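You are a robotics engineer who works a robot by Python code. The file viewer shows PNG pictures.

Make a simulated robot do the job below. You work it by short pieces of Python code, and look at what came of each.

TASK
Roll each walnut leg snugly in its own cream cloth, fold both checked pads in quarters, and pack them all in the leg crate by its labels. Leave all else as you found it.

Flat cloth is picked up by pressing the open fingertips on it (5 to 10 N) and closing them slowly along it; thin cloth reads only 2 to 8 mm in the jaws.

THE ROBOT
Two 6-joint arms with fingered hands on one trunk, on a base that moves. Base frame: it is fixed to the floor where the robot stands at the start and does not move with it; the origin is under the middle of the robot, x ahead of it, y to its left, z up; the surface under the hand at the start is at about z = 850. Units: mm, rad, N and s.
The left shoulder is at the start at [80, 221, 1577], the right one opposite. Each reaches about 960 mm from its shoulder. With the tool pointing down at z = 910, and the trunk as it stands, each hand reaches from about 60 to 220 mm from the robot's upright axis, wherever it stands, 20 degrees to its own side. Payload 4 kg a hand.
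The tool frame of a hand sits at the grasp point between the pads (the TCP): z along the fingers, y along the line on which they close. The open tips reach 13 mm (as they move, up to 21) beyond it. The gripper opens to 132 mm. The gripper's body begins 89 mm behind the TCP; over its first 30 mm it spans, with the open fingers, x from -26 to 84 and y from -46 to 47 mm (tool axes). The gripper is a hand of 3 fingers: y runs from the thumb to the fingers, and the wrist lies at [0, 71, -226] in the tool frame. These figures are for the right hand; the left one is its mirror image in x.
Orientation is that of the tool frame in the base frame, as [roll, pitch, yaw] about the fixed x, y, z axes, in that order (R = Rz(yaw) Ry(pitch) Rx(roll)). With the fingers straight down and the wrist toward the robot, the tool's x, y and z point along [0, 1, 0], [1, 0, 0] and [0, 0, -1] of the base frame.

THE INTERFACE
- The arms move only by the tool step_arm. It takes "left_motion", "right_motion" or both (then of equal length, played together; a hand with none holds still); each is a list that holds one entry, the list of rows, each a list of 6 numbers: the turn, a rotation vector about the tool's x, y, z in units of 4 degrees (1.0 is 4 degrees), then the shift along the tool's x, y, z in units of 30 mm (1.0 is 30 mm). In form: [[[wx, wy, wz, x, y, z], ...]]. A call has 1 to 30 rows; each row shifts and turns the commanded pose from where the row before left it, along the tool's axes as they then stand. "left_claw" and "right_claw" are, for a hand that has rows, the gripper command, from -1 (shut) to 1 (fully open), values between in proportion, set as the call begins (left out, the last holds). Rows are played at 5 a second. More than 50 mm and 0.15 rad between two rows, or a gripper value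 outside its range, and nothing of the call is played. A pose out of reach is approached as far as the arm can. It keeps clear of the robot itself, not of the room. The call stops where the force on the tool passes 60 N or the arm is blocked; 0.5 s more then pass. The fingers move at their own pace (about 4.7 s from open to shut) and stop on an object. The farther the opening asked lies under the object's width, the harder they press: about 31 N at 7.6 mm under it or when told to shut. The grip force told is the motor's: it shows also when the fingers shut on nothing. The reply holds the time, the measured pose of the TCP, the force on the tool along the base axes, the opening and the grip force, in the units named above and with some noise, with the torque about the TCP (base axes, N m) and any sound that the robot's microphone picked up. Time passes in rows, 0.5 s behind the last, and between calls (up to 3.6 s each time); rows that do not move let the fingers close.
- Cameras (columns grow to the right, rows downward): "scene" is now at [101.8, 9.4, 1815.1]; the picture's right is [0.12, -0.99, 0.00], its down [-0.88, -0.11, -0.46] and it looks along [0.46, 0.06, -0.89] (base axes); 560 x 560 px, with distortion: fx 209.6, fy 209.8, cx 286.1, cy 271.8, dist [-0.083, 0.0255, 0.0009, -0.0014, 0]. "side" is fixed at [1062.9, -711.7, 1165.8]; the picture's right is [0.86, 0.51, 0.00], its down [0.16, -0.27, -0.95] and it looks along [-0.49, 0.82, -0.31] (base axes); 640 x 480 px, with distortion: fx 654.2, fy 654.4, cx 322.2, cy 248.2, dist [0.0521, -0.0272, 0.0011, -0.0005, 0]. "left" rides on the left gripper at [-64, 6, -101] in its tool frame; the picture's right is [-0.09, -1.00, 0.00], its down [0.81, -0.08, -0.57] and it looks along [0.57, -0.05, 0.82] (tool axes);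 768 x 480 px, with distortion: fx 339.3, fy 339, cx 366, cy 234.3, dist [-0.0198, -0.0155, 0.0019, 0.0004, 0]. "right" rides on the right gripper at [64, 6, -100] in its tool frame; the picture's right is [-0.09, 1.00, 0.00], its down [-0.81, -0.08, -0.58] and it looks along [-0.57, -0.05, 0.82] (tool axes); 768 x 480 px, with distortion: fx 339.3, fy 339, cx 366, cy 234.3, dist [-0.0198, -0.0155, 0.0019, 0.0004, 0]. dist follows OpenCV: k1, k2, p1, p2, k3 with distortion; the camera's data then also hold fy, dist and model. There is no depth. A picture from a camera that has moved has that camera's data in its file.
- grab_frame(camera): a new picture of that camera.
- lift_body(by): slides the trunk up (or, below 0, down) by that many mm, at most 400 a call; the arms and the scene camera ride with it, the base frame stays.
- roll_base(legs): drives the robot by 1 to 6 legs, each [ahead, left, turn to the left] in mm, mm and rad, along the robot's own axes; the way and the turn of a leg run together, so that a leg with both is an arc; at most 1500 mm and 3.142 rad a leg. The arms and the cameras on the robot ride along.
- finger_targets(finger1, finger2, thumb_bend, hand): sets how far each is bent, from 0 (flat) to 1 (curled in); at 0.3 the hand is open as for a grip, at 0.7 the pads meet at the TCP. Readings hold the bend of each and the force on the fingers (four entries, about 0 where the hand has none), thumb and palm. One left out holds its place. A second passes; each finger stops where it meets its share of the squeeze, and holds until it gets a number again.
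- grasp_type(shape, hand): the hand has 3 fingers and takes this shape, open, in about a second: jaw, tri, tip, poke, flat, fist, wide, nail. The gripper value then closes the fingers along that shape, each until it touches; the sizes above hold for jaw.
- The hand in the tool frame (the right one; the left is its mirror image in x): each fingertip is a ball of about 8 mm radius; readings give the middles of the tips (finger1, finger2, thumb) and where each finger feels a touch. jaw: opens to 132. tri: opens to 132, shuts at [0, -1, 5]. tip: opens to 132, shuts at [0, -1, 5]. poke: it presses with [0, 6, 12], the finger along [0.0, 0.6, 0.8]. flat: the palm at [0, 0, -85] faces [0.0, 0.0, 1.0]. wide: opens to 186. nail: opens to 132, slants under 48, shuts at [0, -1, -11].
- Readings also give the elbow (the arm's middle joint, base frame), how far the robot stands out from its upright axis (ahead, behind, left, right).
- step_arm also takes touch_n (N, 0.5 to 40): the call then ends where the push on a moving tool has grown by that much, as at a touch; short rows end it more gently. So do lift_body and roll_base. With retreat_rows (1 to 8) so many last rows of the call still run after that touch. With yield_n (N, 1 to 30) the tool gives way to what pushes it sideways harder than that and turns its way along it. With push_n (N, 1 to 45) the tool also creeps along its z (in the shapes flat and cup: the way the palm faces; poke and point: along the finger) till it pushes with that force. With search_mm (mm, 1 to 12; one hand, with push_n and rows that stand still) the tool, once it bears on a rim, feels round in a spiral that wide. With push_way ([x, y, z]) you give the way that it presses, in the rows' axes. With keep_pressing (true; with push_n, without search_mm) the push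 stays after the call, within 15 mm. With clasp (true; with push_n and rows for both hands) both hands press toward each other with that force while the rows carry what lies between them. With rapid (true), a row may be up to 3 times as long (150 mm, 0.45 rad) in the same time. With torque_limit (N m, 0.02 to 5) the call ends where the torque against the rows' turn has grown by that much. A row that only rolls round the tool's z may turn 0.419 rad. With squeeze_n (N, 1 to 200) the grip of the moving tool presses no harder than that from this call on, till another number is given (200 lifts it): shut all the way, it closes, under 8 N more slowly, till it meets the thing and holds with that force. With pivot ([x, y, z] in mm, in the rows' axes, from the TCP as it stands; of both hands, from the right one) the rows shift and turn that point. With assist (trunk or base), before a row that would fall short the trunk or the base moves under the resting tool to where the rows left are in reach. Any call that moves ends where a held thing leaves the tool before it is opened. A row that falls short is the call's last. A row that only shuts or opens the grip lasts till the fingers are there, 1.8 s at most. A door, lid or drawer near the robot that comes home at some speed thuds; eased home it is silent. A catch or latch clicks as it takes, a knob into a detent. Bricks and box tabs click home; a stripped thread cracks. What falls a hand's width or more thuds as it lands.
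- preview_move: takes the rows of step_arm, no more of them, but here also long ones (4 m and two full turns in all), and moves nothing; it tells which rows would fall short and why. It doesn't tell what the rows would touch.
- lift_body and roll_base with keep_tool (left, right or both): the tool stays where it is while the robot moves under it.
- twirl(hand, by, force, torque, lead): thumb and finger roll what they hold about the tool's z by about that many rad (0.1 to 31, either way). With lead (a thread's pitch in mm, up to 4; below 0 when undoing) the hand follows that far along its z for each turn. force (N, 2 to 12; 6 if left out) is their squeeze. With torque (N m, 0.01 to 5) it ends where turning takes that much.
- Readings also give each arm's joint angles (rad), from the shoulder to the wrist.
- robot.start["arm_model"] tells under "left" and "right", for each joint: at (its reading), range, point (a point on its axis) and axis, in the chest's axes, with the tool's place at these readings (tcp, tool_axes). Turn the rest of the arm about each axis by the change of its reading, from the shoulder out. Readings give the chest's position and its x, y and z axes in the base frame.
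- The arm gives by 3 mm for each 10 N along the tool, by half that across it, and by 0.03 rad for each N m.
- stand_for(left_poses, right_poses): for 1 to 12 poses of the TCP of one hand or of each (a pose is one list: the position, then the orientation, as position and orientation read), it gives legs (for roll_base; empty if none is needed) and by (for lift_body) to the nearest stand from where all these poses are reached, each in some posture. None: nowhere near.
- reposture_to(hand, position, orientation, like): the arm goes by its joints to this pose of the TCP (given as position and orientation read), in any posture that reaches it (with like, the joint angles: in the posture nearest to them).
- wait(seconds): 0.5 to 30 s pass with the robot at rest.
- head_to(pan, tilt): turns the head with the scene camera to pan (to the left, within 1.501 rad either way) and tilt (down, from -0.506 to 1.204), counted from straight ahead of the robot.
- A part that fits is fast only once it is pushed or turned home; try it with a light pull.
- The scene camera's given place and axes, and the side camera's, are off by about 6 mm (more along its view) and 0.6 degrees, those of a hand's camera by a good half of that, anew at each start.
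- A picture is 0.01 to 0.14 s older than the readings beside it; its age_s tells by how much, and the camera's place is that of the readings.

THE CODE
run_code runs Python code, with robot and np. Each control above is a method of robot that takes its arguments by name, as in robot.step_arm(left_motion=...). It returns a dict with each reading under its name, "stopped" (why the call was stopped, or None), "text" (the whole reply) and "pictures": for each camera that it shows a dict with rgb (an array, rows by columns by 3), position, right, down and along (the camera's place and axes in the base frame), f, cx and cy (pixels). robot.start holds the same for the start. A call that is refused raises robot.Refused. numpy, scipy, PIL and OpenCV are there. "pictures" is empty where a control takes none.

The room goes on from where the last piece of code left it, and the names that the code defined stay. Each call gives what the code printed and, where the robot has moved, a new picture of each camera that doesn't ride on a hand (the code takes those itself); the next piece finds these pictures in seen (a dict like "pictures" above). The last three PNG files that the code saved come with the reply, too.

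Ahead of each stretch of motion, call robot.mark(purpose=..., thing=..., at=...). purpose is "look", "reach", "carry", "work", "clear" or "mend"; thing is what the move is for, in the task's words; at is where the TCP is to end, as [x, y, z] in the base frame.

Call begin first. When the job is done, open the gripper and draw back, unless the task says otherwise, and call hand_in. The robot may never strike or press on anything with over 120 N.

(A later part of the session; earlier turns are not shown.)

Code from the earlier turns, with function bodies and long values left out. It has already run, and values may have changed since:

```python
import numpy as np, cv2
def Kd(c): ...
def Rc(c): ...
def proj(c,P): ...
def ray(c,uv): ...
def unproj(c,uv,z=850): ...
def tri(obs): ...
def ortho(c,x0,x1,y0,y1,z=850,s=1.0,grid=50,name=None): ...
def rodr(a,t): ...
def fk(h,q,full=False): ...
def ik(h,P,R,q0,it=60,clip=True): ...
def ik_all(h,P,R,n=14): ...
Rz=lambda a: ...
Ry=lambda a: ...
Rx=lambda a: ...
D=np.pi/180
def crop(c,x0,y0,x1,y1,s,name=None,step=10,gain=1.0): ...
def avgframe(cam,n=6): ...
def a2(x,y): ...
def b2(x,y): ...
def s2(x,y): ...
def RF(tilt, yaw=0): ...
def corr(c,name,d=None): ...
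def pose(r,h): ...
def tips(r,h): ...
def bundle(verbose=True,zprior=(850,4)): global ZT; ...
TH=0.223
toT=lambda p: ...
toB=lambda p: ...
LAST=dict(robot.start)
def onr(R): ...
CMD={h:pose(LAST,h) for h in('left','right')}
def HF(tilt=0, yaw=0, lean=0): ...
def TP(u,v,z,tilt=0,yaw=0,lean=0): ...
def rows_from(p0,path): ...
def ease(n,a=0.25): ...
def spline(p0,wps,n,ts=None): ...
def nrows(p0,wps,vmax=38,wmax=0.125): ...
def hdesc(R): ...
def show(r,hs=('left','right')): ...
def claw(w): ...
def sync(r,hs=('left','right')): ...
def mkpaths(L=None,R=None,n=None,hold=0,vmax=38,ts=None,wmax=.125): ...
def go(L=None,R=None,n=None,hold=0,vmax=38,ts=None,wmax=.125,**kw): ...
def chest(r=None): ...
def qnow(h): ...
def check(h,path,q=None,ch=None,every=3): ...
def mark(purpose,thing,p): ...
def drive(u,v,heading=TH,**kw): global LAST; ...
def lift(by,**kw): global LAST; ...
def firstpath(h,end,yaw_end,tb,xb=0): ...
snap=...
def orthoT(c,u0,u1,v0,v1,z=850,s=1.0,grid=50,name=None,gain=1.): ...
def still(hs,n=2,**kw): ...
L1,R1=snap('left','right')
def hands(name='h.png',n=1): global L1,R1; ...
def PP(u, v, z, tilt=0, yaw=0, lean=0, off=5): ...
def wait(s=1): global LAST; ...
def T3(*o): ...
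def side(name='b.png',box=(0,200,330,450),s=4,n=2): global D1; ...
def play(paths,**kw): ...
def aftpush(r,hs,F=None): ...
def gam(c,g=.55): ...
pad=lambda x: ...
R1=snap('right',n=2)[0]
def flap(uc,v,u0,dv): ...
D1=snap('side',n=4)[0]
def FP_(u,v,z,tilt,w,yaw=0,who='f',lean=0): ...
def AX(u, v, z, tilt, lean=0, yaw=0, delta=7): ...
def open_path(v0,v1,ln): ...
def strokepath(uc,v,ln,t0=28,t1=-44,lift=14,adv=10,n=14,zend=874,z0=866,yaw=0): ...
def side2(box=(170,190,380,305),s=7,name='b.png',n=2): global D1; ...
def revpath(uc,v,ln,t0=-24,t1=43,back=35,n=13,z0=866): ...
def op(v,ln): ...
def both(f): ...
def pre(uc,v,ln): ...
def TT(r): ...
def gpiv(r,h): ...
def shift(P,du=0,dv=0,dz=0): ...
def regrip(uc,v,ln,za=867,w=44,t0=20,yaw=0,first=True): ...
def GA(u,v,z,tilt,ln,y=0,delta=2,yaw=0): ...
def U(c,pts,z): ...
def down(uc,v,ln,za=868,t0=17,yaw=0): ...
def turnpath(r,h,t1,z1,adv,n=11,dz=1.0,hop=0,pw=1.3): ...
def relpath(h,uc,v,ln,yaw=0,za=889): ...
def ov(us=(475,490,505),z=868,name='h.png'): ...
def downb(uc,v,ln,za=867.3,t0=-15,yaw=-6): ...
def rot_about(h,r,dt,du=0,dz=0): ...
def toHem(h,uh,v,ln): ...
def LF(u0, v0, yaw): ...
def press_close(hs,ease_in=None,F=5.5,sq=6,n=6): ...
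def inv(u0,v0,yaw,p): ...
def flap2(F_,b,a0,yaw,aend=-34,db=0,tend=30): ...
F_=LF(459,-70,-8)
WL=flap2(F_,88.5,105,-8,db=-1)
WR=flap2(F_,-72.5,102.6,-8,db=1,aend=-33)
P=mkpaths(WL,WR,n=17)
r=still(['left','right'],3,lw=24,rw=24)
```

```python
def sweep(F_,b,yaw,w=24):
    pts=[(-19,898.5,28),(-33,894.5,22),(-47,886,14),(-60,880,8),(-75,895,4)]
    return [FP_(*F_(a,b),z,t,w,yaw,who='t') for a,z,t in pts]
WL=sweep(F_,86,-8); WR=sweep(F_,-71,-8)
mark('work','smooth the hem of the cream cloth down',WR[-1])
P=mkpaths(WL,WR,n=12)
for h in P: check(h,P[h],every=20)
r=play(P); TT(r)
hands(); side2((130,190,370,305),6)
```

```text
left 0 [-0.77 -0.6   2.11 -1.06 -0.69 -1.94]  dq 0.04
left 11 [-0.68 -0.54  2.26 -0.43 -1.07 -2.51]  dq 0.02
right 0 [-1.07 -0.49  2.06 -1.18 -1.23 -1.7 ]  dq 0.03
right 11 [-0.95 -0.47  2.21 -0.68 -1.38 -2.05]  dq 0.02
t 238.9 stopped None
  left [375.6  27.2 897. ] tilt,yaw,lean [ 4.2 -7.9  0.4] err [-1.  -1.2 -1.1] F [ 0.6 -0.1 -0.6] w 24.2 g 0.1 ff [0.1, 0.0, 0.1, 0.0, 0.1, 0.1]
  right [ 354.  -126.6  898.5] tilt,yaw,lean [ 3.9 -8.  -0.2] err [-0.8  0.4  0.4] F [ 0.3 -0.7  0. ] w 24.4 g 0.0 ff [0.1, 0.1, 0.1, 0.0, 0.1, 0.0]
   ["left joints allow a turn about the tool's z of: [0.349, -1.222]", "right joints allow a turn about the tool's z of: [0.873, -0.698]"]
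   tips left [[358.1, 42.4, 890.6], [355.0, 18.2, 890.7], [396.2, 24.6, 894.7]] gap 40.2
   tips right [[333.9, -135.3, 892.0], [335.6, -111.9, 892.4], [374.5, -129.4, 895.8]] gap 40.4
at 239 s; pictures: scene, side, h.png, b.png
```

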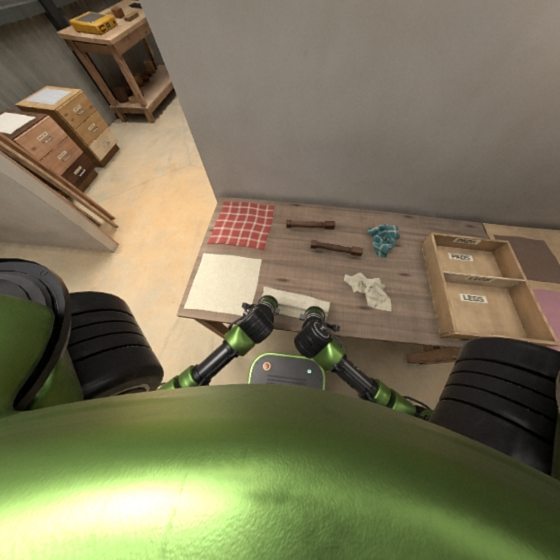

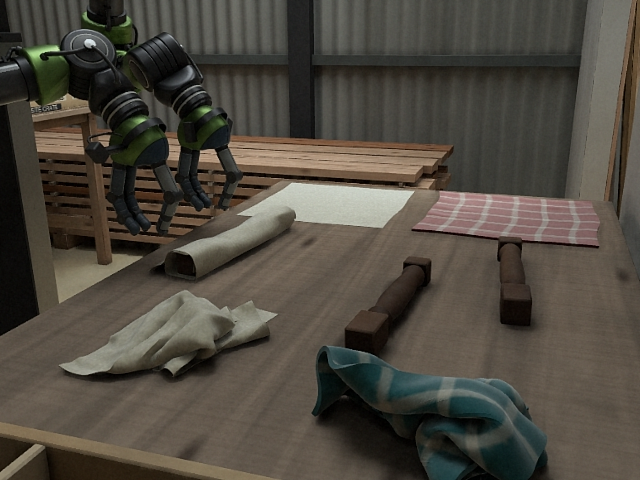

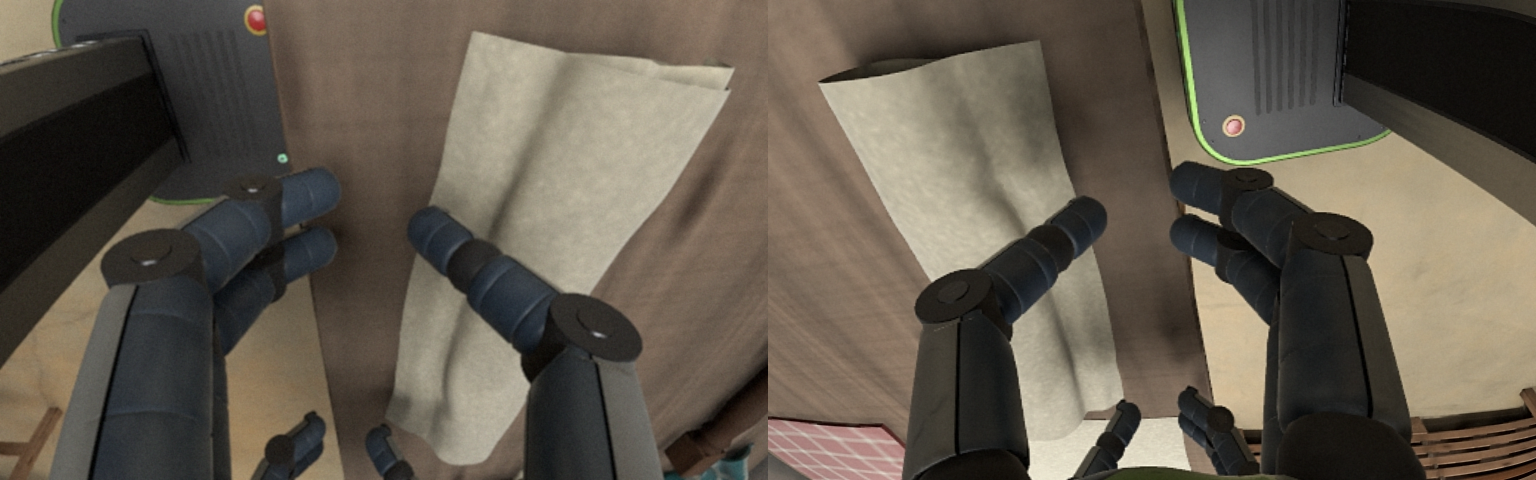

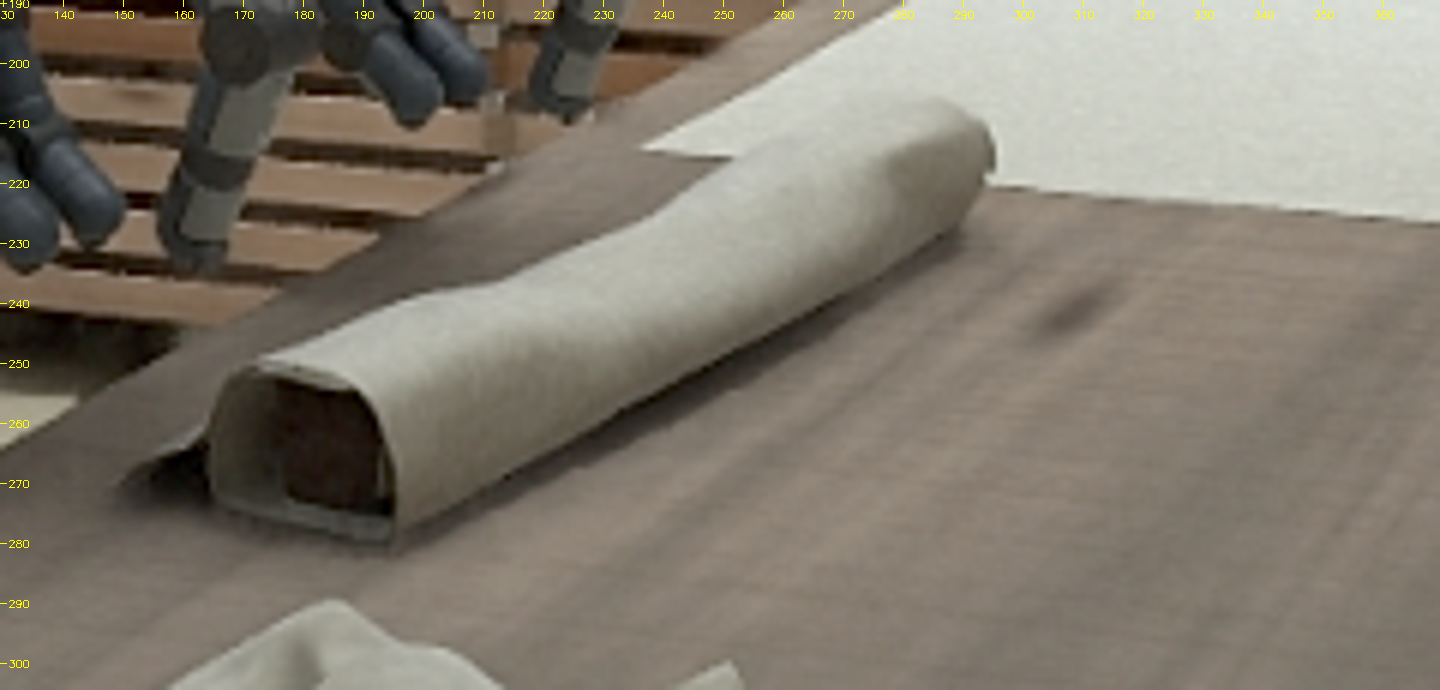

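```python
print(LAST['chest position'],LAST['chest axes'],LAST['robot x, y, heading'],LAST['trunk travel left (down, up)'])
for h in('left','right'): print(h,[ (j['range']) for j in robot.start['arm_model'][h]['joints']] if 'joints' in robot.start['arm_model'][h] else robot.start['arm_model'][h])
S1=snap('scene',n=3)[0]
orthoT(S1,330,1020,-620,440,865,1.2,50,'o.png',1.0)
```

```text
[84.9, -44.9, 1446.8] [[0.9762, 0.2167, -0.0004], [-0.2167, 0.9762, 0.0], [0.0004, 0.0001, 1.0]] [85.2, -45.3, 0.215] [-699.0, 141.0]
left {'at': [0.71419, 0.56758, 0.0, 0.8793, -0.47246, -1.96716, -0.78121], 'range': [[-1.8675, 1.8675], [-1.15192, 2.16421], [0.0, 0.0], [0.03491, 2.56563], [-2.86234, 2.86234], [-2.00713, 2.00713], [-3.00197, 3.00197]], 'point': [[74.7, 219.6, 104.1], [75.1, 219.7, 0.5], [121.1, 259.4, -94.1], [252.5, 372.9, -294.6], [331.2, 441.0, -345.5], [505.7, 592.2, -373.5], [461.0, 592.2, -427.4]], 'axis': [[-0.0031, -0.0007, 1.0], [0.655, -0.7556, 0.0015], [0.0, 0.0, 0.0], [0.655, -0.7556, 0.0015], [-0.7502, -0.65, 0.1208], [0.5422, -0.7094, -0.4504], [0.6387, -0.0003, 0.7694]], 'slides': [False, False, False, False, False, False, False], 'tcp': [436.2, 592.3, -599.5], 'tool_axes': [[-0.0006, 1.0, 0.0009], [1.0, 0.0006, 0.0053], [0.0053, 0.0009, -1.0]]}
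right {'at': [0.16005, 0.71384, 0.0, 0.62081, -0.11345, -2.02144, -0.17349], 'range': [[-1.8675, 1.8675], [-1.15192, 2.16421], [0.0, 0.0], [0.03491, 2.56563], [-2.86234, 2.86234], [-2.00713, 2.00713], [-3.00197, 3.00197]], 'point': [[74.7, -222.1, 103.8], [75.1, -222.0, 0.2], [148.0, -233.7, -84.6], [346.6, -265.5, -257.6], [443.0, -281.0, -319.8], [666.4, -317.0, -373.5], [621.7, -316.9, -427.4]], 'axis': [[0.0031, 0.0007, -1.0], [-0.1593, -0.9872, -0.0012], [0.0, 0.0, 0.0], [-0.1593, -0.9872, -0.0012], [0.9605, -0.1548, -0.2311], [-0.1325, -0.9852, 0.1089], [-0.6384, 0.0008, -0.7697]], 'slides': [False, False, False, False, False, False, False], 'tcp': [597.0, -316.7, -599.6], 'tool_axes': [[-0.0004, 1.0, 0.0013], [1.0, 0.0004, 0.0057], [0.0057, 0.0013, -1.0]]}
at 239 s; pictures: o.png
```

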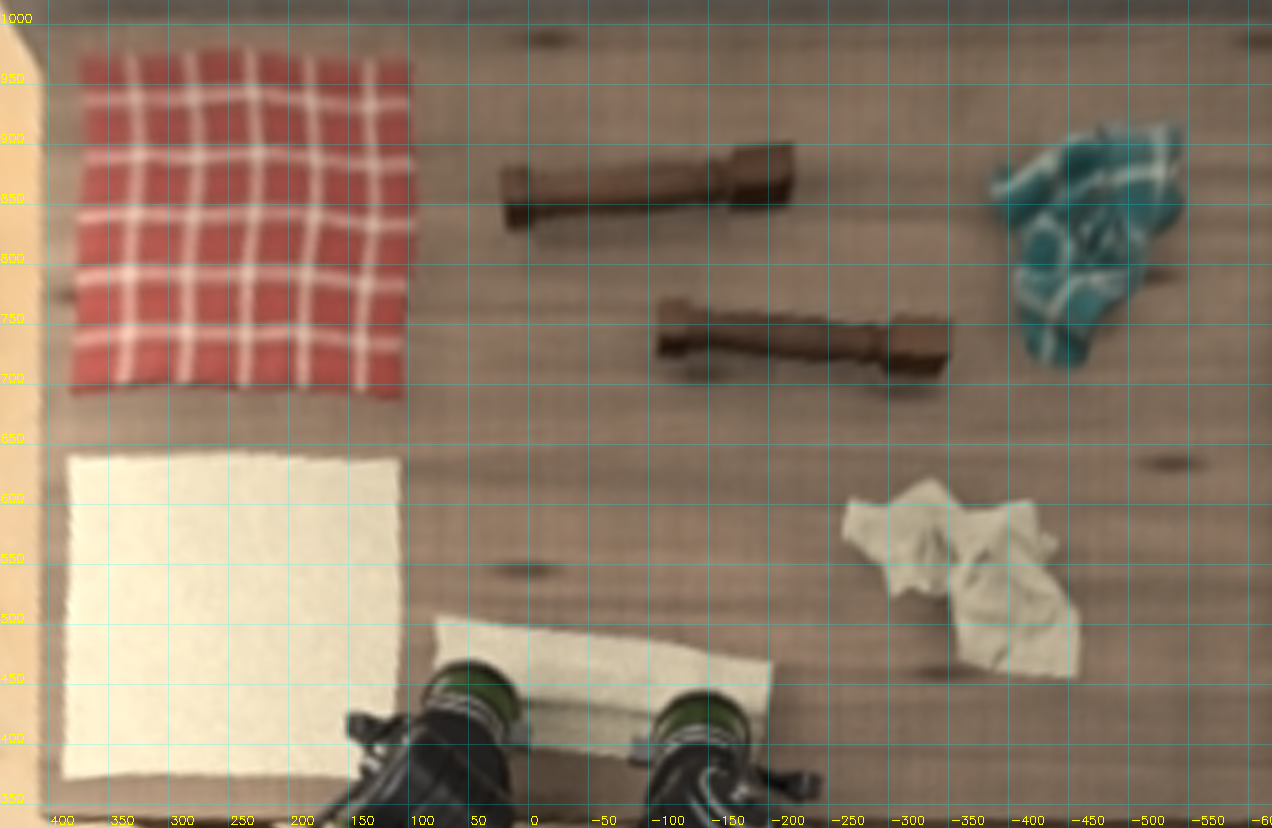

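```python
def vchest(u,v,zc=1446.8,head=TH):
    c=toB([u,v,zc]); return c,Rz(head).T
def reach(h,P,ch,q0=None,n=12):
    # follow from the present (relative) pose to P
    c0,A0=chest(); p,R=CMD[h]; c,A=ch
    start=(c+A.T@(A0@(p-c0)),A.T@A0@R); q=qnow(h) if q0 is None else q0
    for Pi,Ri in spline(start,[P],n):
        q,e=ik(h,A@(Pi-c),A@Ri,q)
    return q.round(2),round(float(e),4)
for h in('left','right'):
  for (bu,bv) in[(71,-66),(105,-66),(105,20),(150,-66)]:
    for t in(0,12):
        print(h,bu,bv,t,reach(h,TP(864,-98,871,t,4.8),vchest(bu,bv)))
print('B',[reach(h,TP(738,-227,871,0,-4),vchest(71,-66)) for h in('left','right')])
```

```text
left 71 -66 0 (array([-0.38,  1.08,  0.03, -0.43, -0.51, -2.42]), 0.2313)
left 71 -66 12 (array([-0.41,  0.81,  0.51, -0.56, -0.56, -2.35]), 0.1493)
left 105 -66 0 (array([-0.4 ,  0.82,  0.55, -0.37, -0.75, -2.5 ]), 0.1128)
left 105 -66 12 (array([-0.43,  0.98,  0.1 , -1.02, -0.45, -1.83]), 0.0239)
left 105 20 0 (array([-0.51,  1.09,  0.03, -0.52, -0.58, -2.24]), 0.2539)
left 105 20 12 (array([-0.55,  0.85,  0.43, -0.69, -0.62, -2.14]), 0.1881)
left 150 -66 0 (array([-0.43,  0.84,  0.45, -0.49, -0.72, -2.35]), 0.0001)
left 150 -66 12 (array([-0.46,  0.63,  0.78, -0.68, -0.71, -2.23]), 0.0001)
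right 71 -66 0 (array([-0.28,  0.87,  0.45, -0.15, -0.63, -2.88]), 0.1372)
right 71 -66 12 (array([-0.29,  0.91,  0.27, -0.47, -0.32, -2.56]), 0.0505)
right 105 -66 0 (array([-0.29,  0.86,  0.44, -0.22, -0.61, -2.8 ]), 0.032)
right 105 -66 12 (array([-0.31,  0.69,  0.68, -0.37, -0.5 , -2.67]), 0.0)
right 105 20 0 (array([-0.16,  0.81,  0.5 , -0.08, -0.63, -3.  ]), 0.0165)
right 105 20 12 (array([-0.16,  0.59,  0.85, -0.12, -0.54, -2.99]), 0.0)
right 150 -66 0 (array([-0.31,  0.67,  0.77, -0.21, -0.77, -2.81]), 0.0001)
right 150 -66 12 (array([-0.33,  0.5 ,  1.  , -0.33, -0.64, -2.72]), 0.0)
B [(array([-0.63,  0.88,  0.39, -0.5 , -0.72, -2.31]), 0.0512), (array([-0.13,  0.4 ,  1.22, -0.16, -0.94, -2.9 ]), 0.0)]
at 239 s; pictures: none, as the robot has not moved
```

```python
print(reach('right',TP(864,-98,871,6,4.8),vchest(118,-5)))
WR=[TP(375,-130,935,5,-6),TP(600,-150,975,8,0),TP(790,-159,950,8,4.8)]
WL=[TP(385,35,925,4,-5),TP(410,79,965,0,0)]
mark('reach','far walnut leg',TP(864,-98,871))
P=mkpaths(WL,WR,vmax=42); print(len(P['left']))
for h in P: check(h,P[h],every=30)
r=play(P,rw=46,lw=36)
r=drive(118,-5)
hands(); side('b.png',(330,200,640,400),4)
```

```text
(array([-0.21,  0.64,  0.8 , -0.15, -0.65, -2.94]), 0.0001)
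16
left 0 [-0.68 -0.54  2.26 -0.42 -1.07 -2.51]  dq 0.04
left 15 [-0.39 -0.44  2.41 -0.25 -1.32 -2.77]  dq 0.01
right 0 [-0.94 -0.46  2.24 -0.67 -1.39 -2.08]  dq 0.05
right 15 [-0.22  0.49  1.27 -0.12 -0.93 -2.98]  dq 0.05
t 243.3 stopped None
  left [409.1  78.2 963.8] tilt,yaw,lean [0.1 0.1 0.3] err [-0.9 -0.8 -1.2] F [-0.2 -0.8  0.5] w 35.6 g 0.1 ff [0.0, 0.0, 0.0, 0.1, 0.0, 0.1]
  right [ 789.9 -158.6  947.4] tilt,yaw,lean [ 7.8  4.7 -0.1] err [-0.1  0.4 -2.6] F [ 0.  -0.8  0.7] w 46.0 g 0.0 ff [0.1, 0.0, 0.1, 0.0, 0.0, 0.1]
   ["left joints allow a turn about the tool's z of: [0.175, -1.047]", "right joints allow a turn about the tool's z of: [2.094, 0.0]"]
base [114.69  -7.45] 0.229
t 245.2 stopped None
  left [451.8 137.1 964.4] tilt,yaw,lean [0.2 0.5 0.4] err [0. 0. 0.] F [ 0.2  0.2 -0.3] w 35.6 g 0.0 ff [0.0, 0.1, 0.0, 0.0, 0.0, 0.0]
  right [834.1 -96.  948.6] tilt,yaw,lean [ 7.9  5.1 -0. ] err [0. 0. 0.] F [0.3 0.  0.6] w 46.0 g 0.0 ff [0.1, 0.0, 0.0, 0.0, 0.0, 0.0]
at 245 s; pictures: scene, side, h.png, b.png
```

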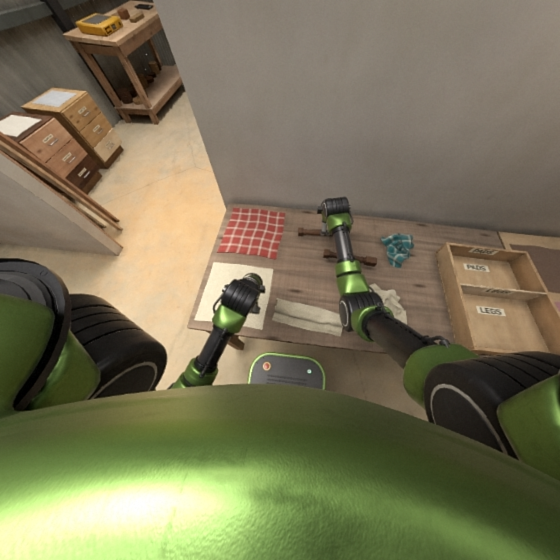

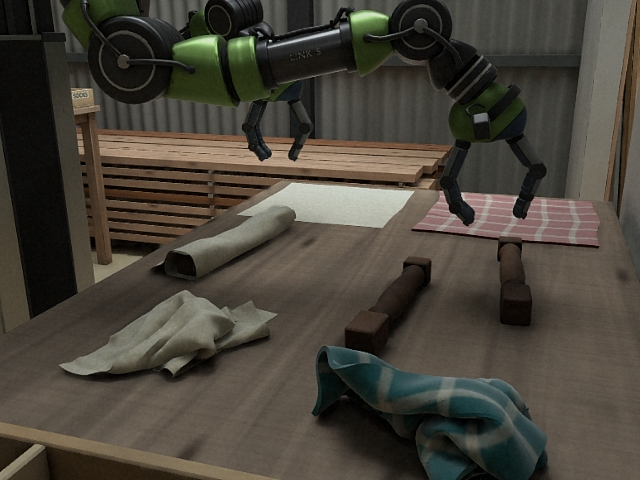

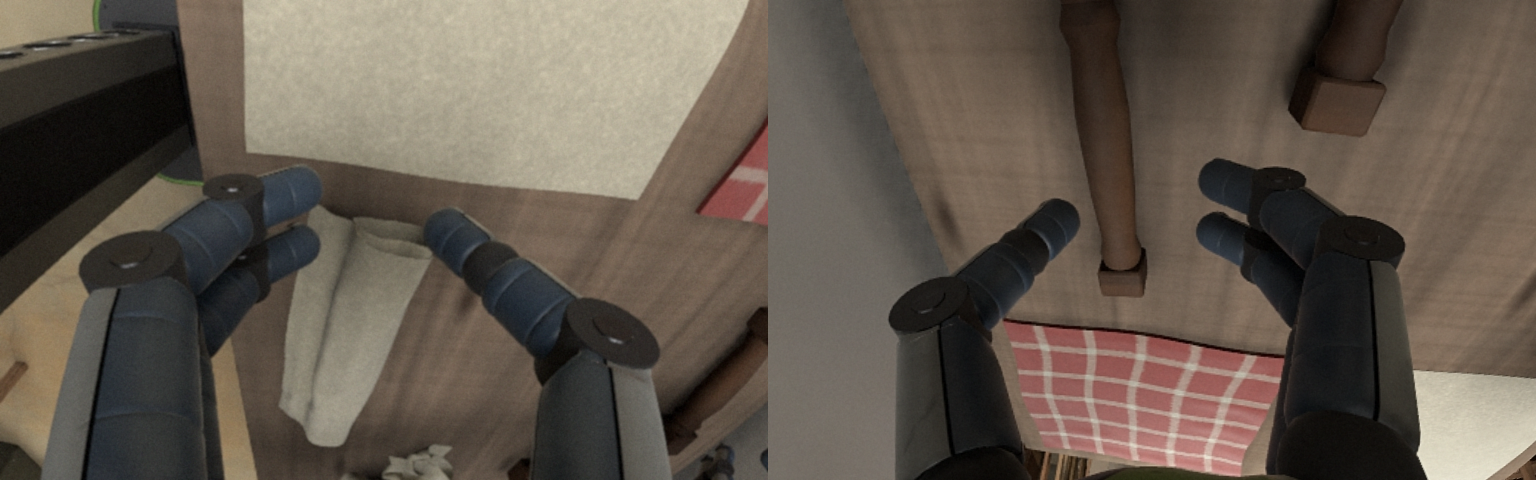

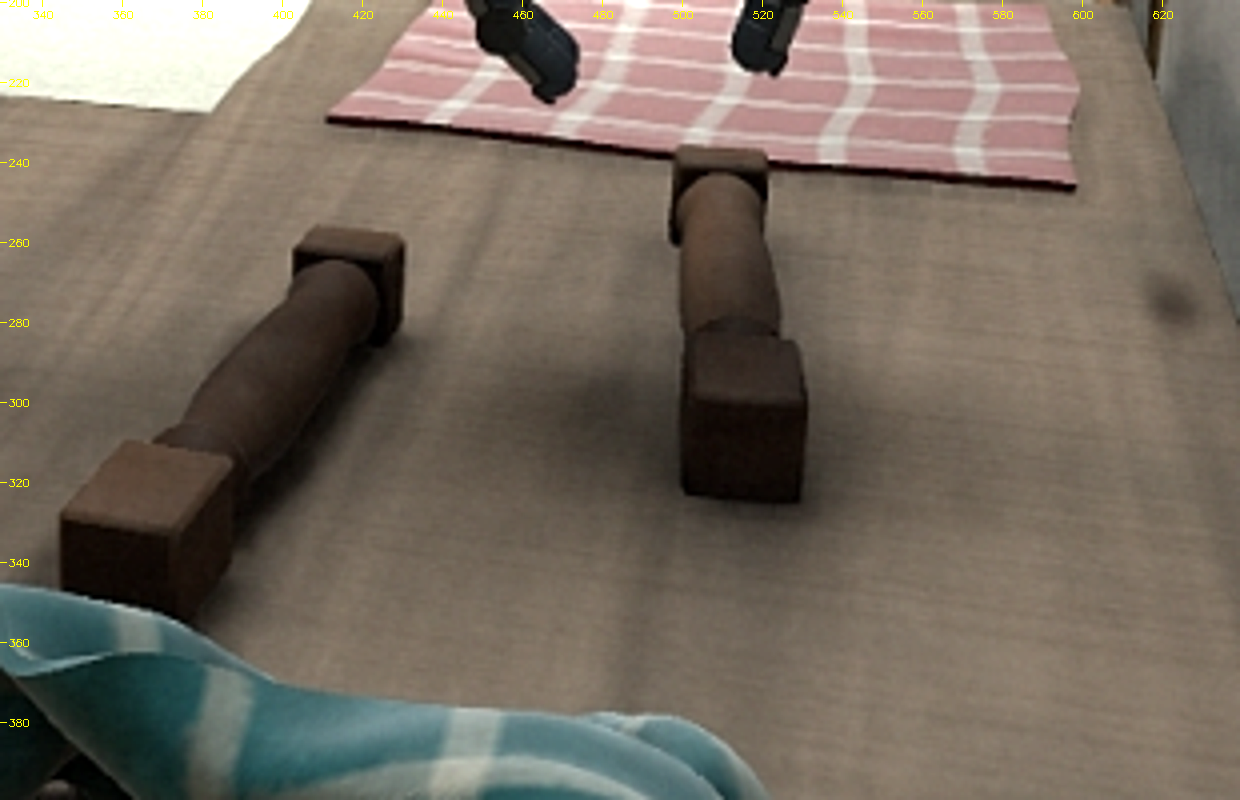

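```python
print('axis',U(R1,[(1090-768,25),(1101-768,100),(1112-768,170),(1121-768,240)],865))
print('left end top',U(R1,[(1102-768,293),(1143-768,295)],880))
print('right end',U(D1,[(500.5,323),(529.5,324.5)],850),U(D1,[(501,298),(531,299.5)],880), U(D1,[(499,236.5),(521,237)],880))
print('cloth1',U(L1,[(246,152),(638,199)],851))
```

```text
axis [[869.2, -153.9, 865.0], [865.8, -117.8, 865.0], [861.4, -75.9, 865.0], [857.3, -21.9, 865.0]]
left end top [[870.3, 17.9, 880.0], [839.4, 15.8, 880.0]]
right end [[858.3, -221.5, 850.0], [889.0, -216.1, 850.0]] [[856.7, -221.4, 880.0], [888.1, -216.2, 880.0]] [[839.7, 13.9, 880.0], [869.7, 20.1, 880.0]]
cloth1 [[375.5, 114.6, 851.0], [650.2, 109.4, 851.0]]
at 245 s; pictures: none, as the robot has not moved
```

```python
G=GA(864,-103,865.3,7,0,0,delta=0.3,yaw=4.3)
P=mkpaths(None,[shift(G,-3,0,35),G],n=8,hold=1); check('right',P['right'],every=30)
mark('reach','far walnut leg',G)
r=play(P); TT(r)
if abs(r['right_wrist_force'][2])<8:
    r=still(['right'],2,rw=0,squeeze_n=15); TT(r)
hands()
```

```text
right 0 [-0.22  0.5   1.25 -0.12 -0.92 -2.98]  dq 0.05
right 8 [-0.2   0.62  0.84 -0.16 -0.64 -2.93]  dq 0.00
t 247.2 stopped None
  right [ 863.9 -102.2  870.3] tilt,yaw,lean [ 6.9  4.3 -0.2] err [ 0.5  0.9 -0.3] F [ 0.4 -1.1  1.5] w 46.0 g 0.0 ff [0.0, 0.1, 0.0, 0.1, 0.0, 0.0]
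   ["right joints allow a turn about the tool's z of: [1.047, 0.0]"]
   tips left [[426.7, 150.9, 958.4], [427.0, 126.4, 958.1], [480.4, 138.8, 959.5]] gap 53.6
   tips right [[833.9, -115.6, 861.6], [833.9, -92.0, 862.5], [895.7, -99.2, 869.9]] gap 62.5
t 248.9 stopped None
  right [ 863.9 -102.2  869.7] tilt,yaw,lean [ 7.   4.3 -0.2] err [ 0.5  0.9 -0.9] F [ 0.3 -0.8  1. ] w 26.3 g 14.9 ff [6.8, 6.7, 0.0, 0.1, 13.2, 0.0]
   ['left_mean force: [0.04, 0.17, 0.01]', 'right_mean force: [0.53, -1.04, 1.23]', 'right_touch: [[11.0, 13.6, 3.8], [-10.7, 12.7, 4.0], [0.1, -16.4, 4.4]]', "right joints allow a turn about the tool's z of: [1.047, 0.0]"]
   tips left [[426.8, 150.8, 958.4], [427.1, 126.3, 958.1], [480.5, 138.8, 959.5]] gap 53.6
   tips right [[846.6, -114.6, 863.1], [844.7, -91.4, 862.4], [886.9, -100.7, 870.3]] gap 42.0
at 249 s; pictures: scene, side, h.png
```

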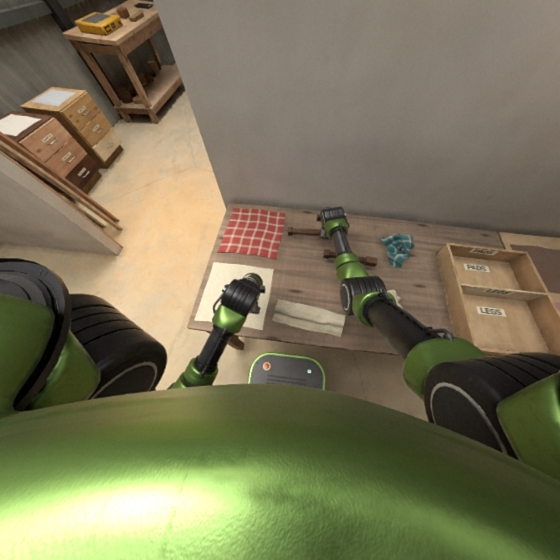

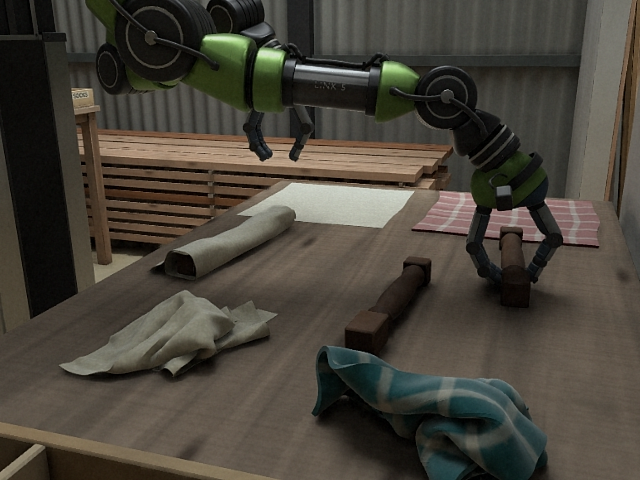

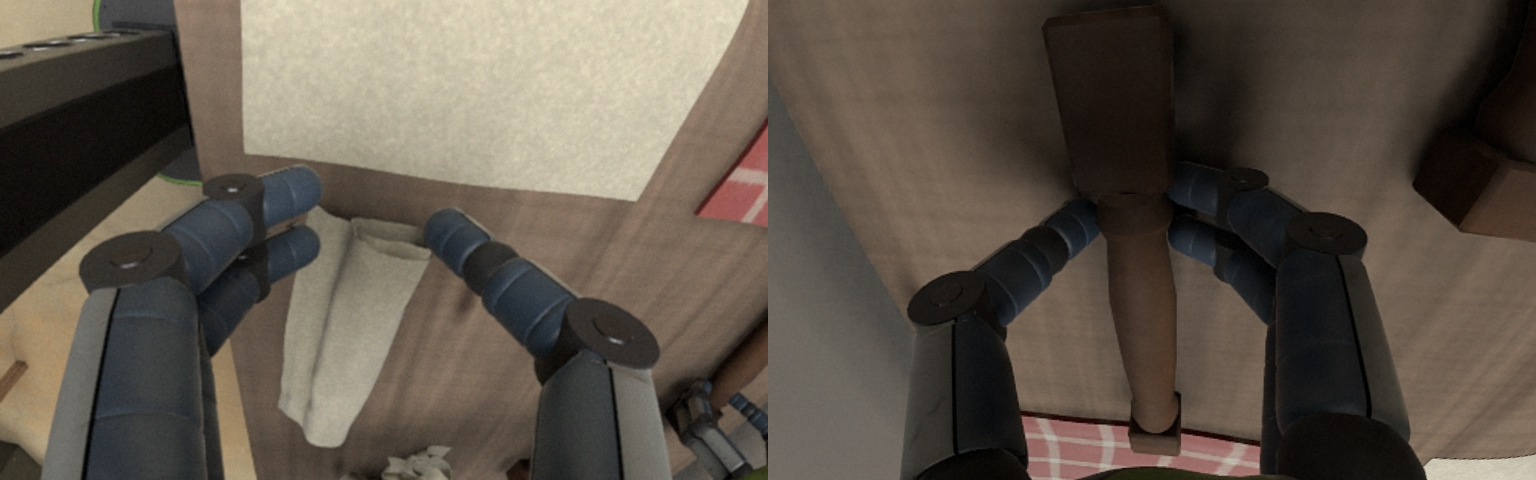

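```python
WR=[shift(CMD['right'],-4,0,25),TP(800,-85,935,7,3),TP(533,-10,930,7,0)]
mark('carry','walnut leg to its cream cloth',TP(493,252,871))
P=mkpaths(None,WR,vmax=40); check('right',P['right'],every=30)
r=play(P); TT(r)
if r['right_gripper_width']>20 and not r['stopped']:
    r=drive(75,254)
hands()
S1=snap('scene',n=3)[0]
orthoT(S1,330,1020,-300,480,850,1.2,50,'o.png',1.0)
```

```text
right 0 [-0.2   0.6   0.9  -0.14 -0.69 -2.94]  dq 0.03
right 12 [-0.73 -0.14  2.04 -0.54 -1.28 -2.42]  dq 0.03
t 252.0 stopped None
  right [533.4  -9.1 929.7] tilt,yaw,lean [ 7.2 -0.2 -0.1] err [ 0.4  0.9 -0.3] F [ 1.1 -1.2  0.1] w 26.0 g 15.0 ff [6.8, 8.1, 0.0, 0.0, 14.3, 0.0]
   ['right_touch: [[11.0, 12.8, 4.2], [-12.0, 13.0, 4.5], [0.9, -16.9, 5.3]]', "right joints allow a turn about the tool's z of: [1.047, -0.349]"]
   tips left [[426.6, 150.8, 958.4], [426.8, 126.3, 958.1], [480.3, 138.8, 959.5]] gap 53.6
   tips right [[515.9, -21.4, 922.9], [515.1, 3.2, 922.3], [557.2, -8.6, 927.7]] gap 42.0
base [ 79.74 258.47] 0.221
t 254.5 stopped None
  left [414.6 398.6 963.8] tilt,yaw,lean [0.1 0.2 0.2] err [0. 0. 0.] F [ 0.  -0.4 -0.2] w 35.6 g 0.2 ff [0.0, 0.0, 0.0, 0.0, 0.0, 0.0]
  right [494.8 251.1 929.9] tilt,yaw,lean [ 7.1 -0.5 -0.2] err [0. 0. 0.] F [-0.4 -0.5 -0.7] w 26.0 g 15.0 ff [6.8, 8.0, 0.0, 0.1, 14.3, 0.1]
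   ['right_touch: [[11.2, 13.0, 4.1], [-12.2, 13.0, 4.0], [0.1, -16.8, 4.9]]']
at 254 s; pictures: scene, side, h.png, o.png
```

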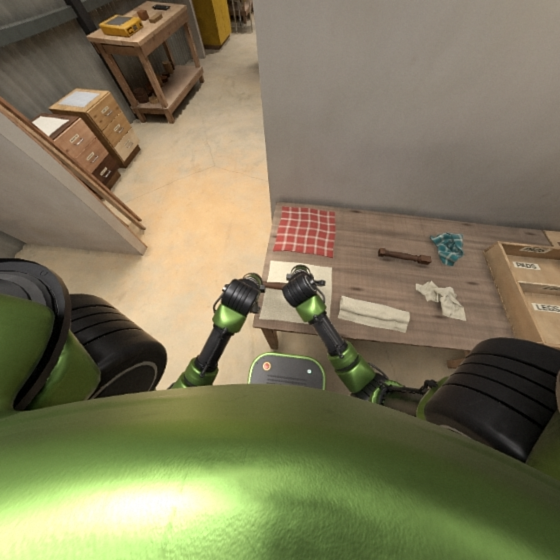

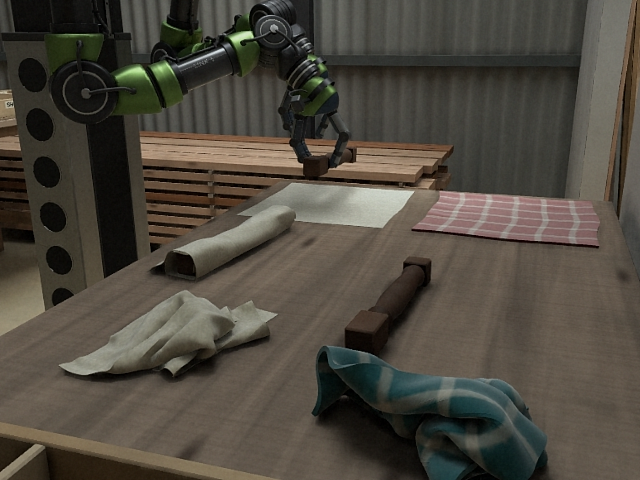

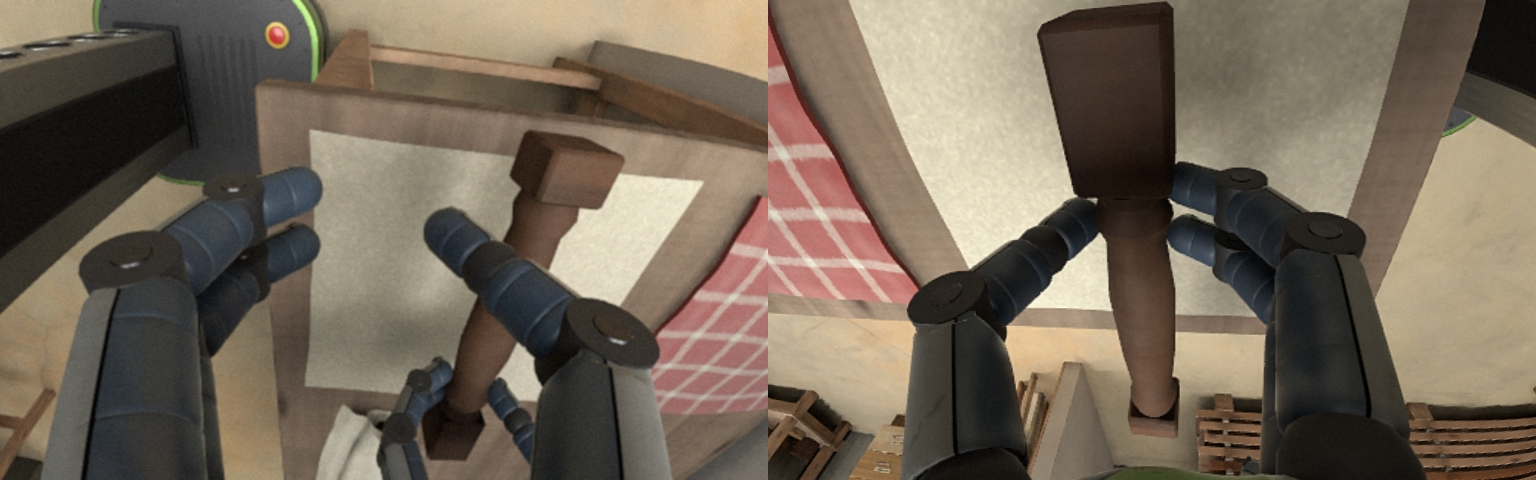

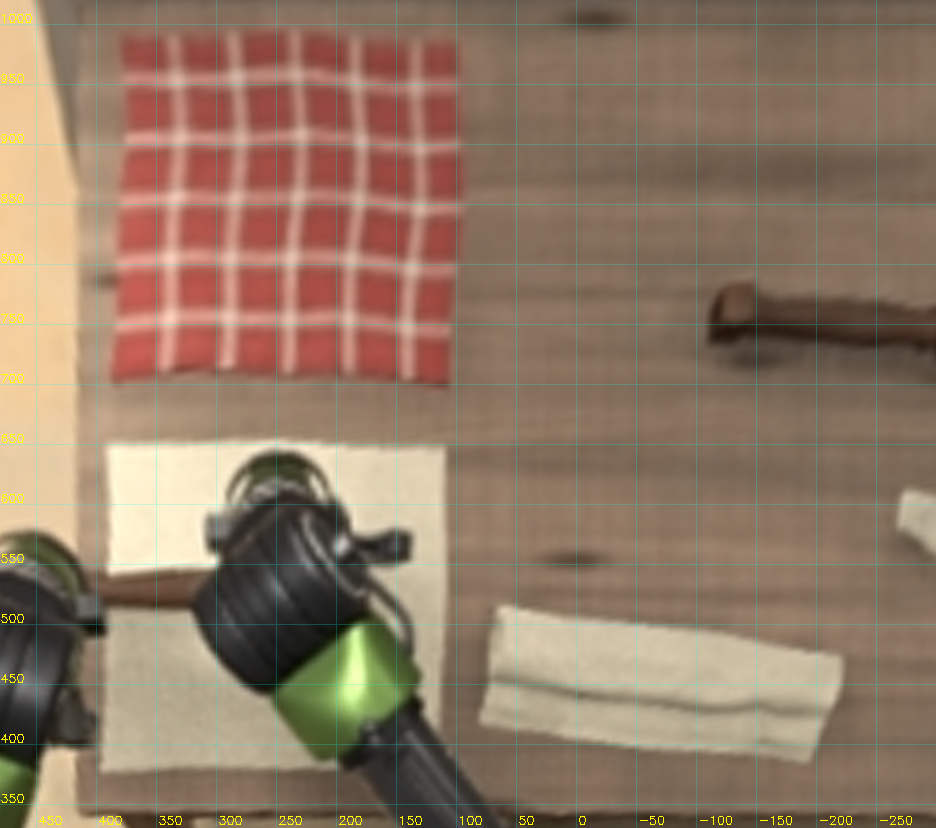

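```python
print('cloth',U(L1,[(310,129),(702,181),(305,386),(312,230),(309,320),(450,147)],851))
print('R near hem',U(R1,[(1409-768,0),(1385-768,130),(1372-768,215)],851),'far',U(R1,[(847-768,0),(900-768,140),(955-768,265)],851))
print('leg left end top',T3((L1,(527,131)),(R1,(1178-768,436))),T3((L1,(600,141)),(R1,(1131-768,434))))
print('right end',T3((L1,(428,459)),(R1,(1171-768,3))) )
```

```text
cloth [[379.2, 395.2, 851.0], [652.5, 389.2, 851.0], [376.4, 114.0, 851.0], [381.5, 319.7, 851.0], [380.1, 220.7, 851.0], [468.3, 392.6, 851.0]]
R near hem [[379.9, 190.9, 851.0], [375.1, 249.3, 851.0], [367.7, 301.4, 851.0]] far [[648.9, 161.7, 851.0], [655.7, 238.4, 851.0], [662.3, 342.1, 851.0]]
leg left end top (array([480.7, 427.9, 925.6]), array([4.7, 4.7])) (array([513.1, 427.2, 926.3]), array([5., 5.]))
right end (array([480.7, 184. , 947.4]), array([1.9, 1.9]))
at 254 s; pictures: none, as the robot has not moved
```

```python
G=TP(492,251,871.3,7,0)
mark('carry','walnut leg onto its cream cloth',G)
r=go(R=G,n=7,hold=1); TT(r)
r=still(['right'],2,rw=42)
WR=[shift(G,0,0,32),TP(455,215,915,4),TP(409,168,885,0)]
WL=[TP(412,385,950),TP(410,360,915),TP(410,338,885)]
mark('reach','near hem of the cream cloth',TP(409,168,865))
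P=mkpaths(WL,WR,n=11)
for h in P: check(h,P[h],every=30)
r=play(P,lw=36,rw=39); TT(r)
hands(); side2((220,160,430,250),7)
```

```text
t 256.3 stopped None
  right [492.5 249.9 871.5] tilt,yaw,lean [ 7.  -0.   0.3] err [ 0.5 -1.1  0.2] F [ 0.8 -0.5 -0.3] w 26.0 g 14.5 ff [6.6, 7.4, 0.0, 0.1, 13.8, 0.1]
   ['right_touch: [[10.6, 12.1, 4.4], [-10.4, 12.0, 3.9], [0.2, -18.4, 5.8]]', "right joints allow a turn about the tool's z of: [1.396, -0.524]"]
   tips left [[388.8, 410.2, 958.4], [388.9, 385.7, 958.1], [442.4, 397.9, 959.5]] gap 53.6
   tips right [[475.0, 237.5, 864.6], [474.7, 261.5, 866.0], [516.3, 249.8, 870.5]] gap 41.8
t 257.6 stopped None
  right [492.2 249.9 870.9] tilt,yaw,lean [ 7.  -0.   0.3] err [ 0.2 -1.1 -0.4] F [ 0.9 -0.7  0.6] w 42.1 g 0.0 ff [0.0, 0.0, 0.0, 0.0, 0.0, 0.0]
   ['left_mean force: [0.27, -0.29, -0.16]', 'right_mean force: [0.98, -0.41, -0.02]', "right joints allow a turn about the tool's z of: [1.396, -0.524]"]
left 0 [-0.4  -0.45  2.4  -0.27 -1.31 -2.75]  dq 0.01
left 10 [-0.64 -0.41  2.15 -0.43 -1.19 -2.45]  dq 0.01
right 0 [-0.74 -0.16  1.9  -0.57 -1.14 -2.33]  dq 0.02
right 10 [-0.63 -0.42  2.16 -0.42 -1.18 -2.46]  dq 0.01
t 261.1 stopped None
  left [409.8 336.7 885.1] tilt,yaw,lean [0.1 0.2 0.3] err [-0.2 -1.3  0.1] F [ 0.5 -0.1 -0.1] w 35.6 g 0.2 ff [0.0, 0.0, 0.0, 0.0, 0.0, 0.0]
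  right [409.4 167.1 884.9] tilt,yaw,lean [ 0.2 -0.1  0.1] err [ 0.4 -0.9 -0.1] F [ 0.  -0.8  0.7] w 39.8 g 0.0 ff [0.1, 0.0, 0.0, 0.0, 0.0, 0.0]
   ["left joints allow a turn about the tool's z of: [0.349, -1.222]", "right joints allow a turn about the tool's z of: [1.222, -0.349]"]
   tips left [[383.8, 349.6, 879.6], [383.9, 325.1, 879.3], [437.4, 337.3, 880.7]] gap 53.6
   tips right [[380.9, 154.9, 880.1], [381.2, 178.8, 879.8], [437.2, 167.5, 881.3]] gap 56.2
at 261 s; pictures: scene, side, h.png, b.png
```

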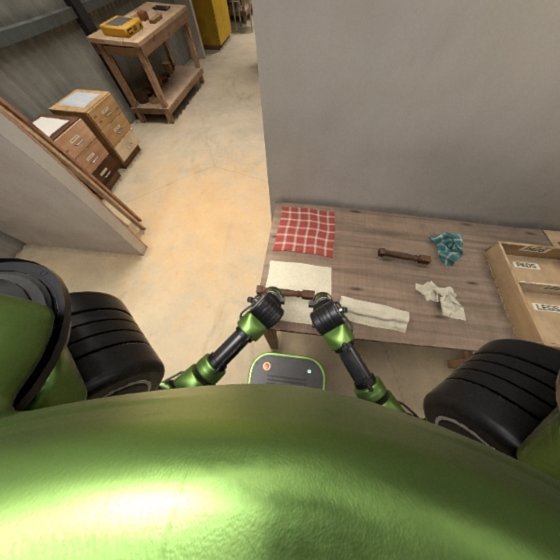

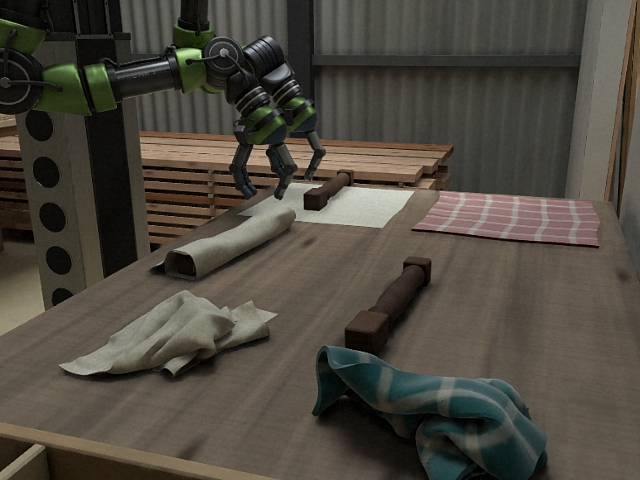

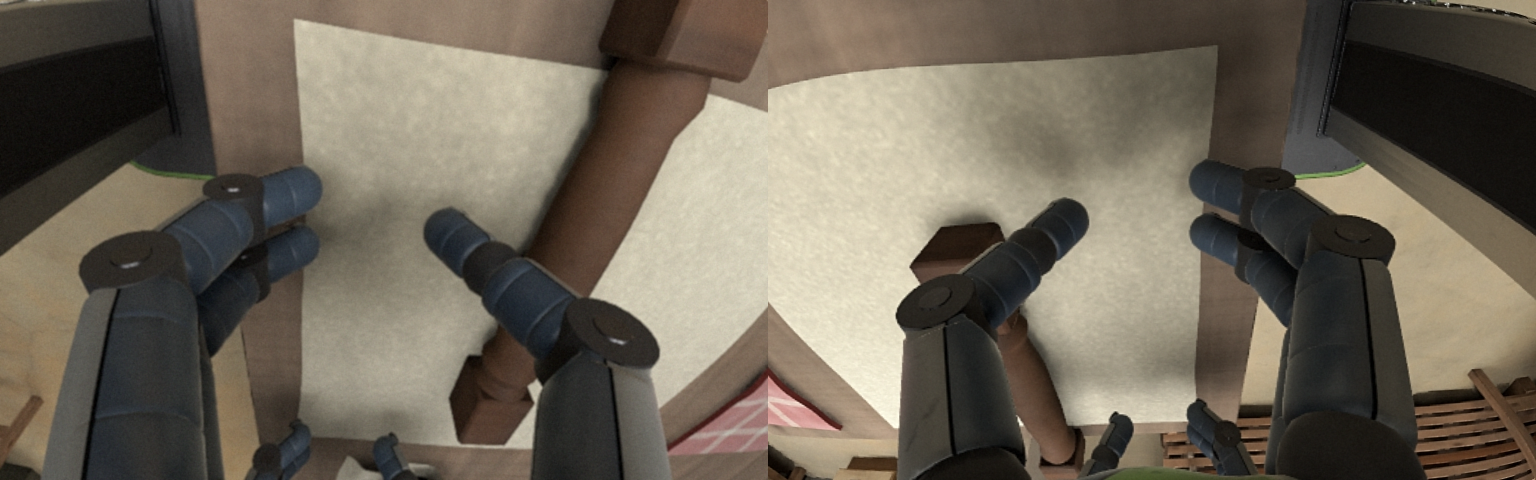

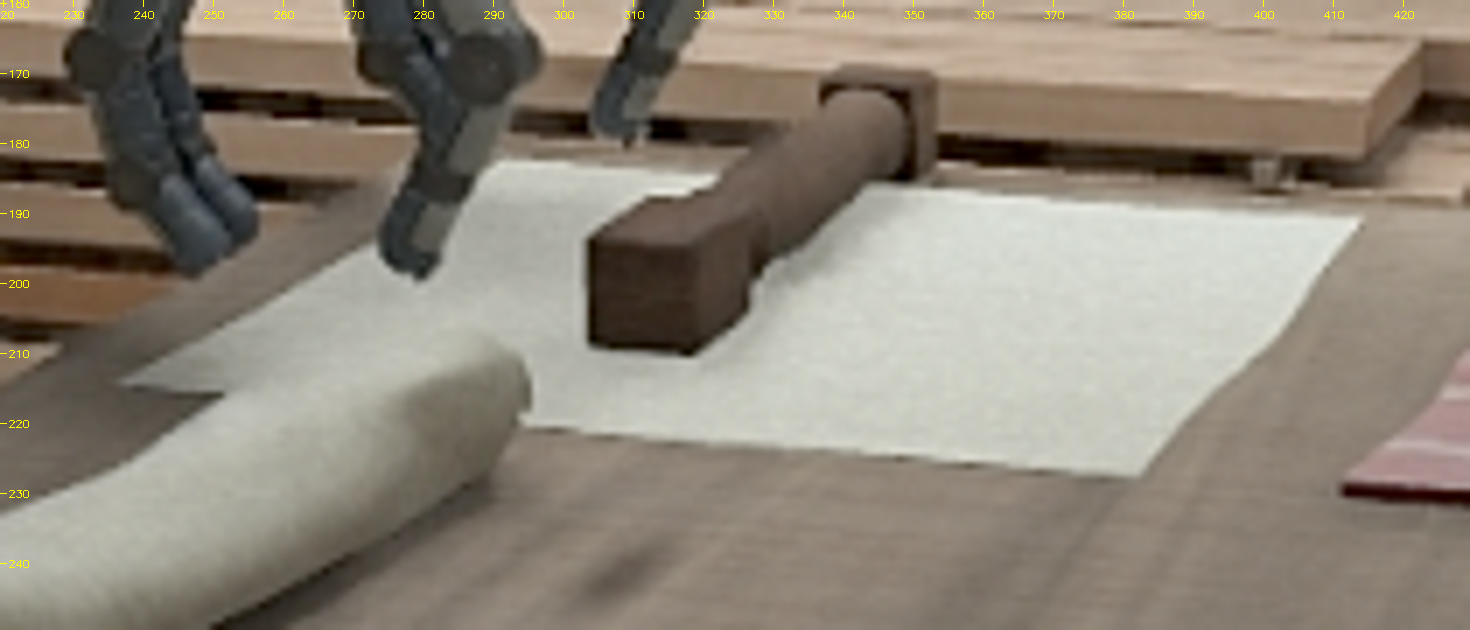

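```python
print('right end bottom',U(D1,[(303.7,209.3),(318.5,210.3)],852),U(R1,[(940-768,226),(996-768,223)],852),'top',U(R1,[(910-768,265)],882),U(L1,[(459,441),(507,444)],882))
print('axis',U(L1,[(655,110),(605,190),(515,345)],867))
print('left sq',U(L1,[(598,48)],852),U(L1,[(640,62),(745,80)],882))
print('hem',U(L1,[(293,19),(299,130),(302,330)],851),U(R1,[(1217-768,45),(1211-768,150),(1197-768,330)],851))
```

```text
right end bottom [[481.3, 181.1, 852.0], [510.0, 181.9, 852.0]] [[511.6, 183.0, 852.0], [482.3, 183.9, 852.0]] top [[510.8, 183.4, 882.0]] [[482.6, 182.6, 882.0], [514.8, 180.4, 882.0]]
axis [[501.7, 383.3, 867.0], [498.9, 352.5, 867.0], [496.5, 259.1, 867.0]]
left sq [[482.6, 398.2, 852.0]] [[477.2, 397.3, 882.0], [512.8, 398.5, 882.0]]
hem [[378.3, 395.1, 851.0], [380.2, 358.1, 851.0], [380.9, 241.1, 851.0]] [[375.4, 115.0, 851.0], [376.3, 155.9, 851.0], [381.1, 276.4, 851.0]]
at 261 s; pictures: none, as the robot has not moved
```

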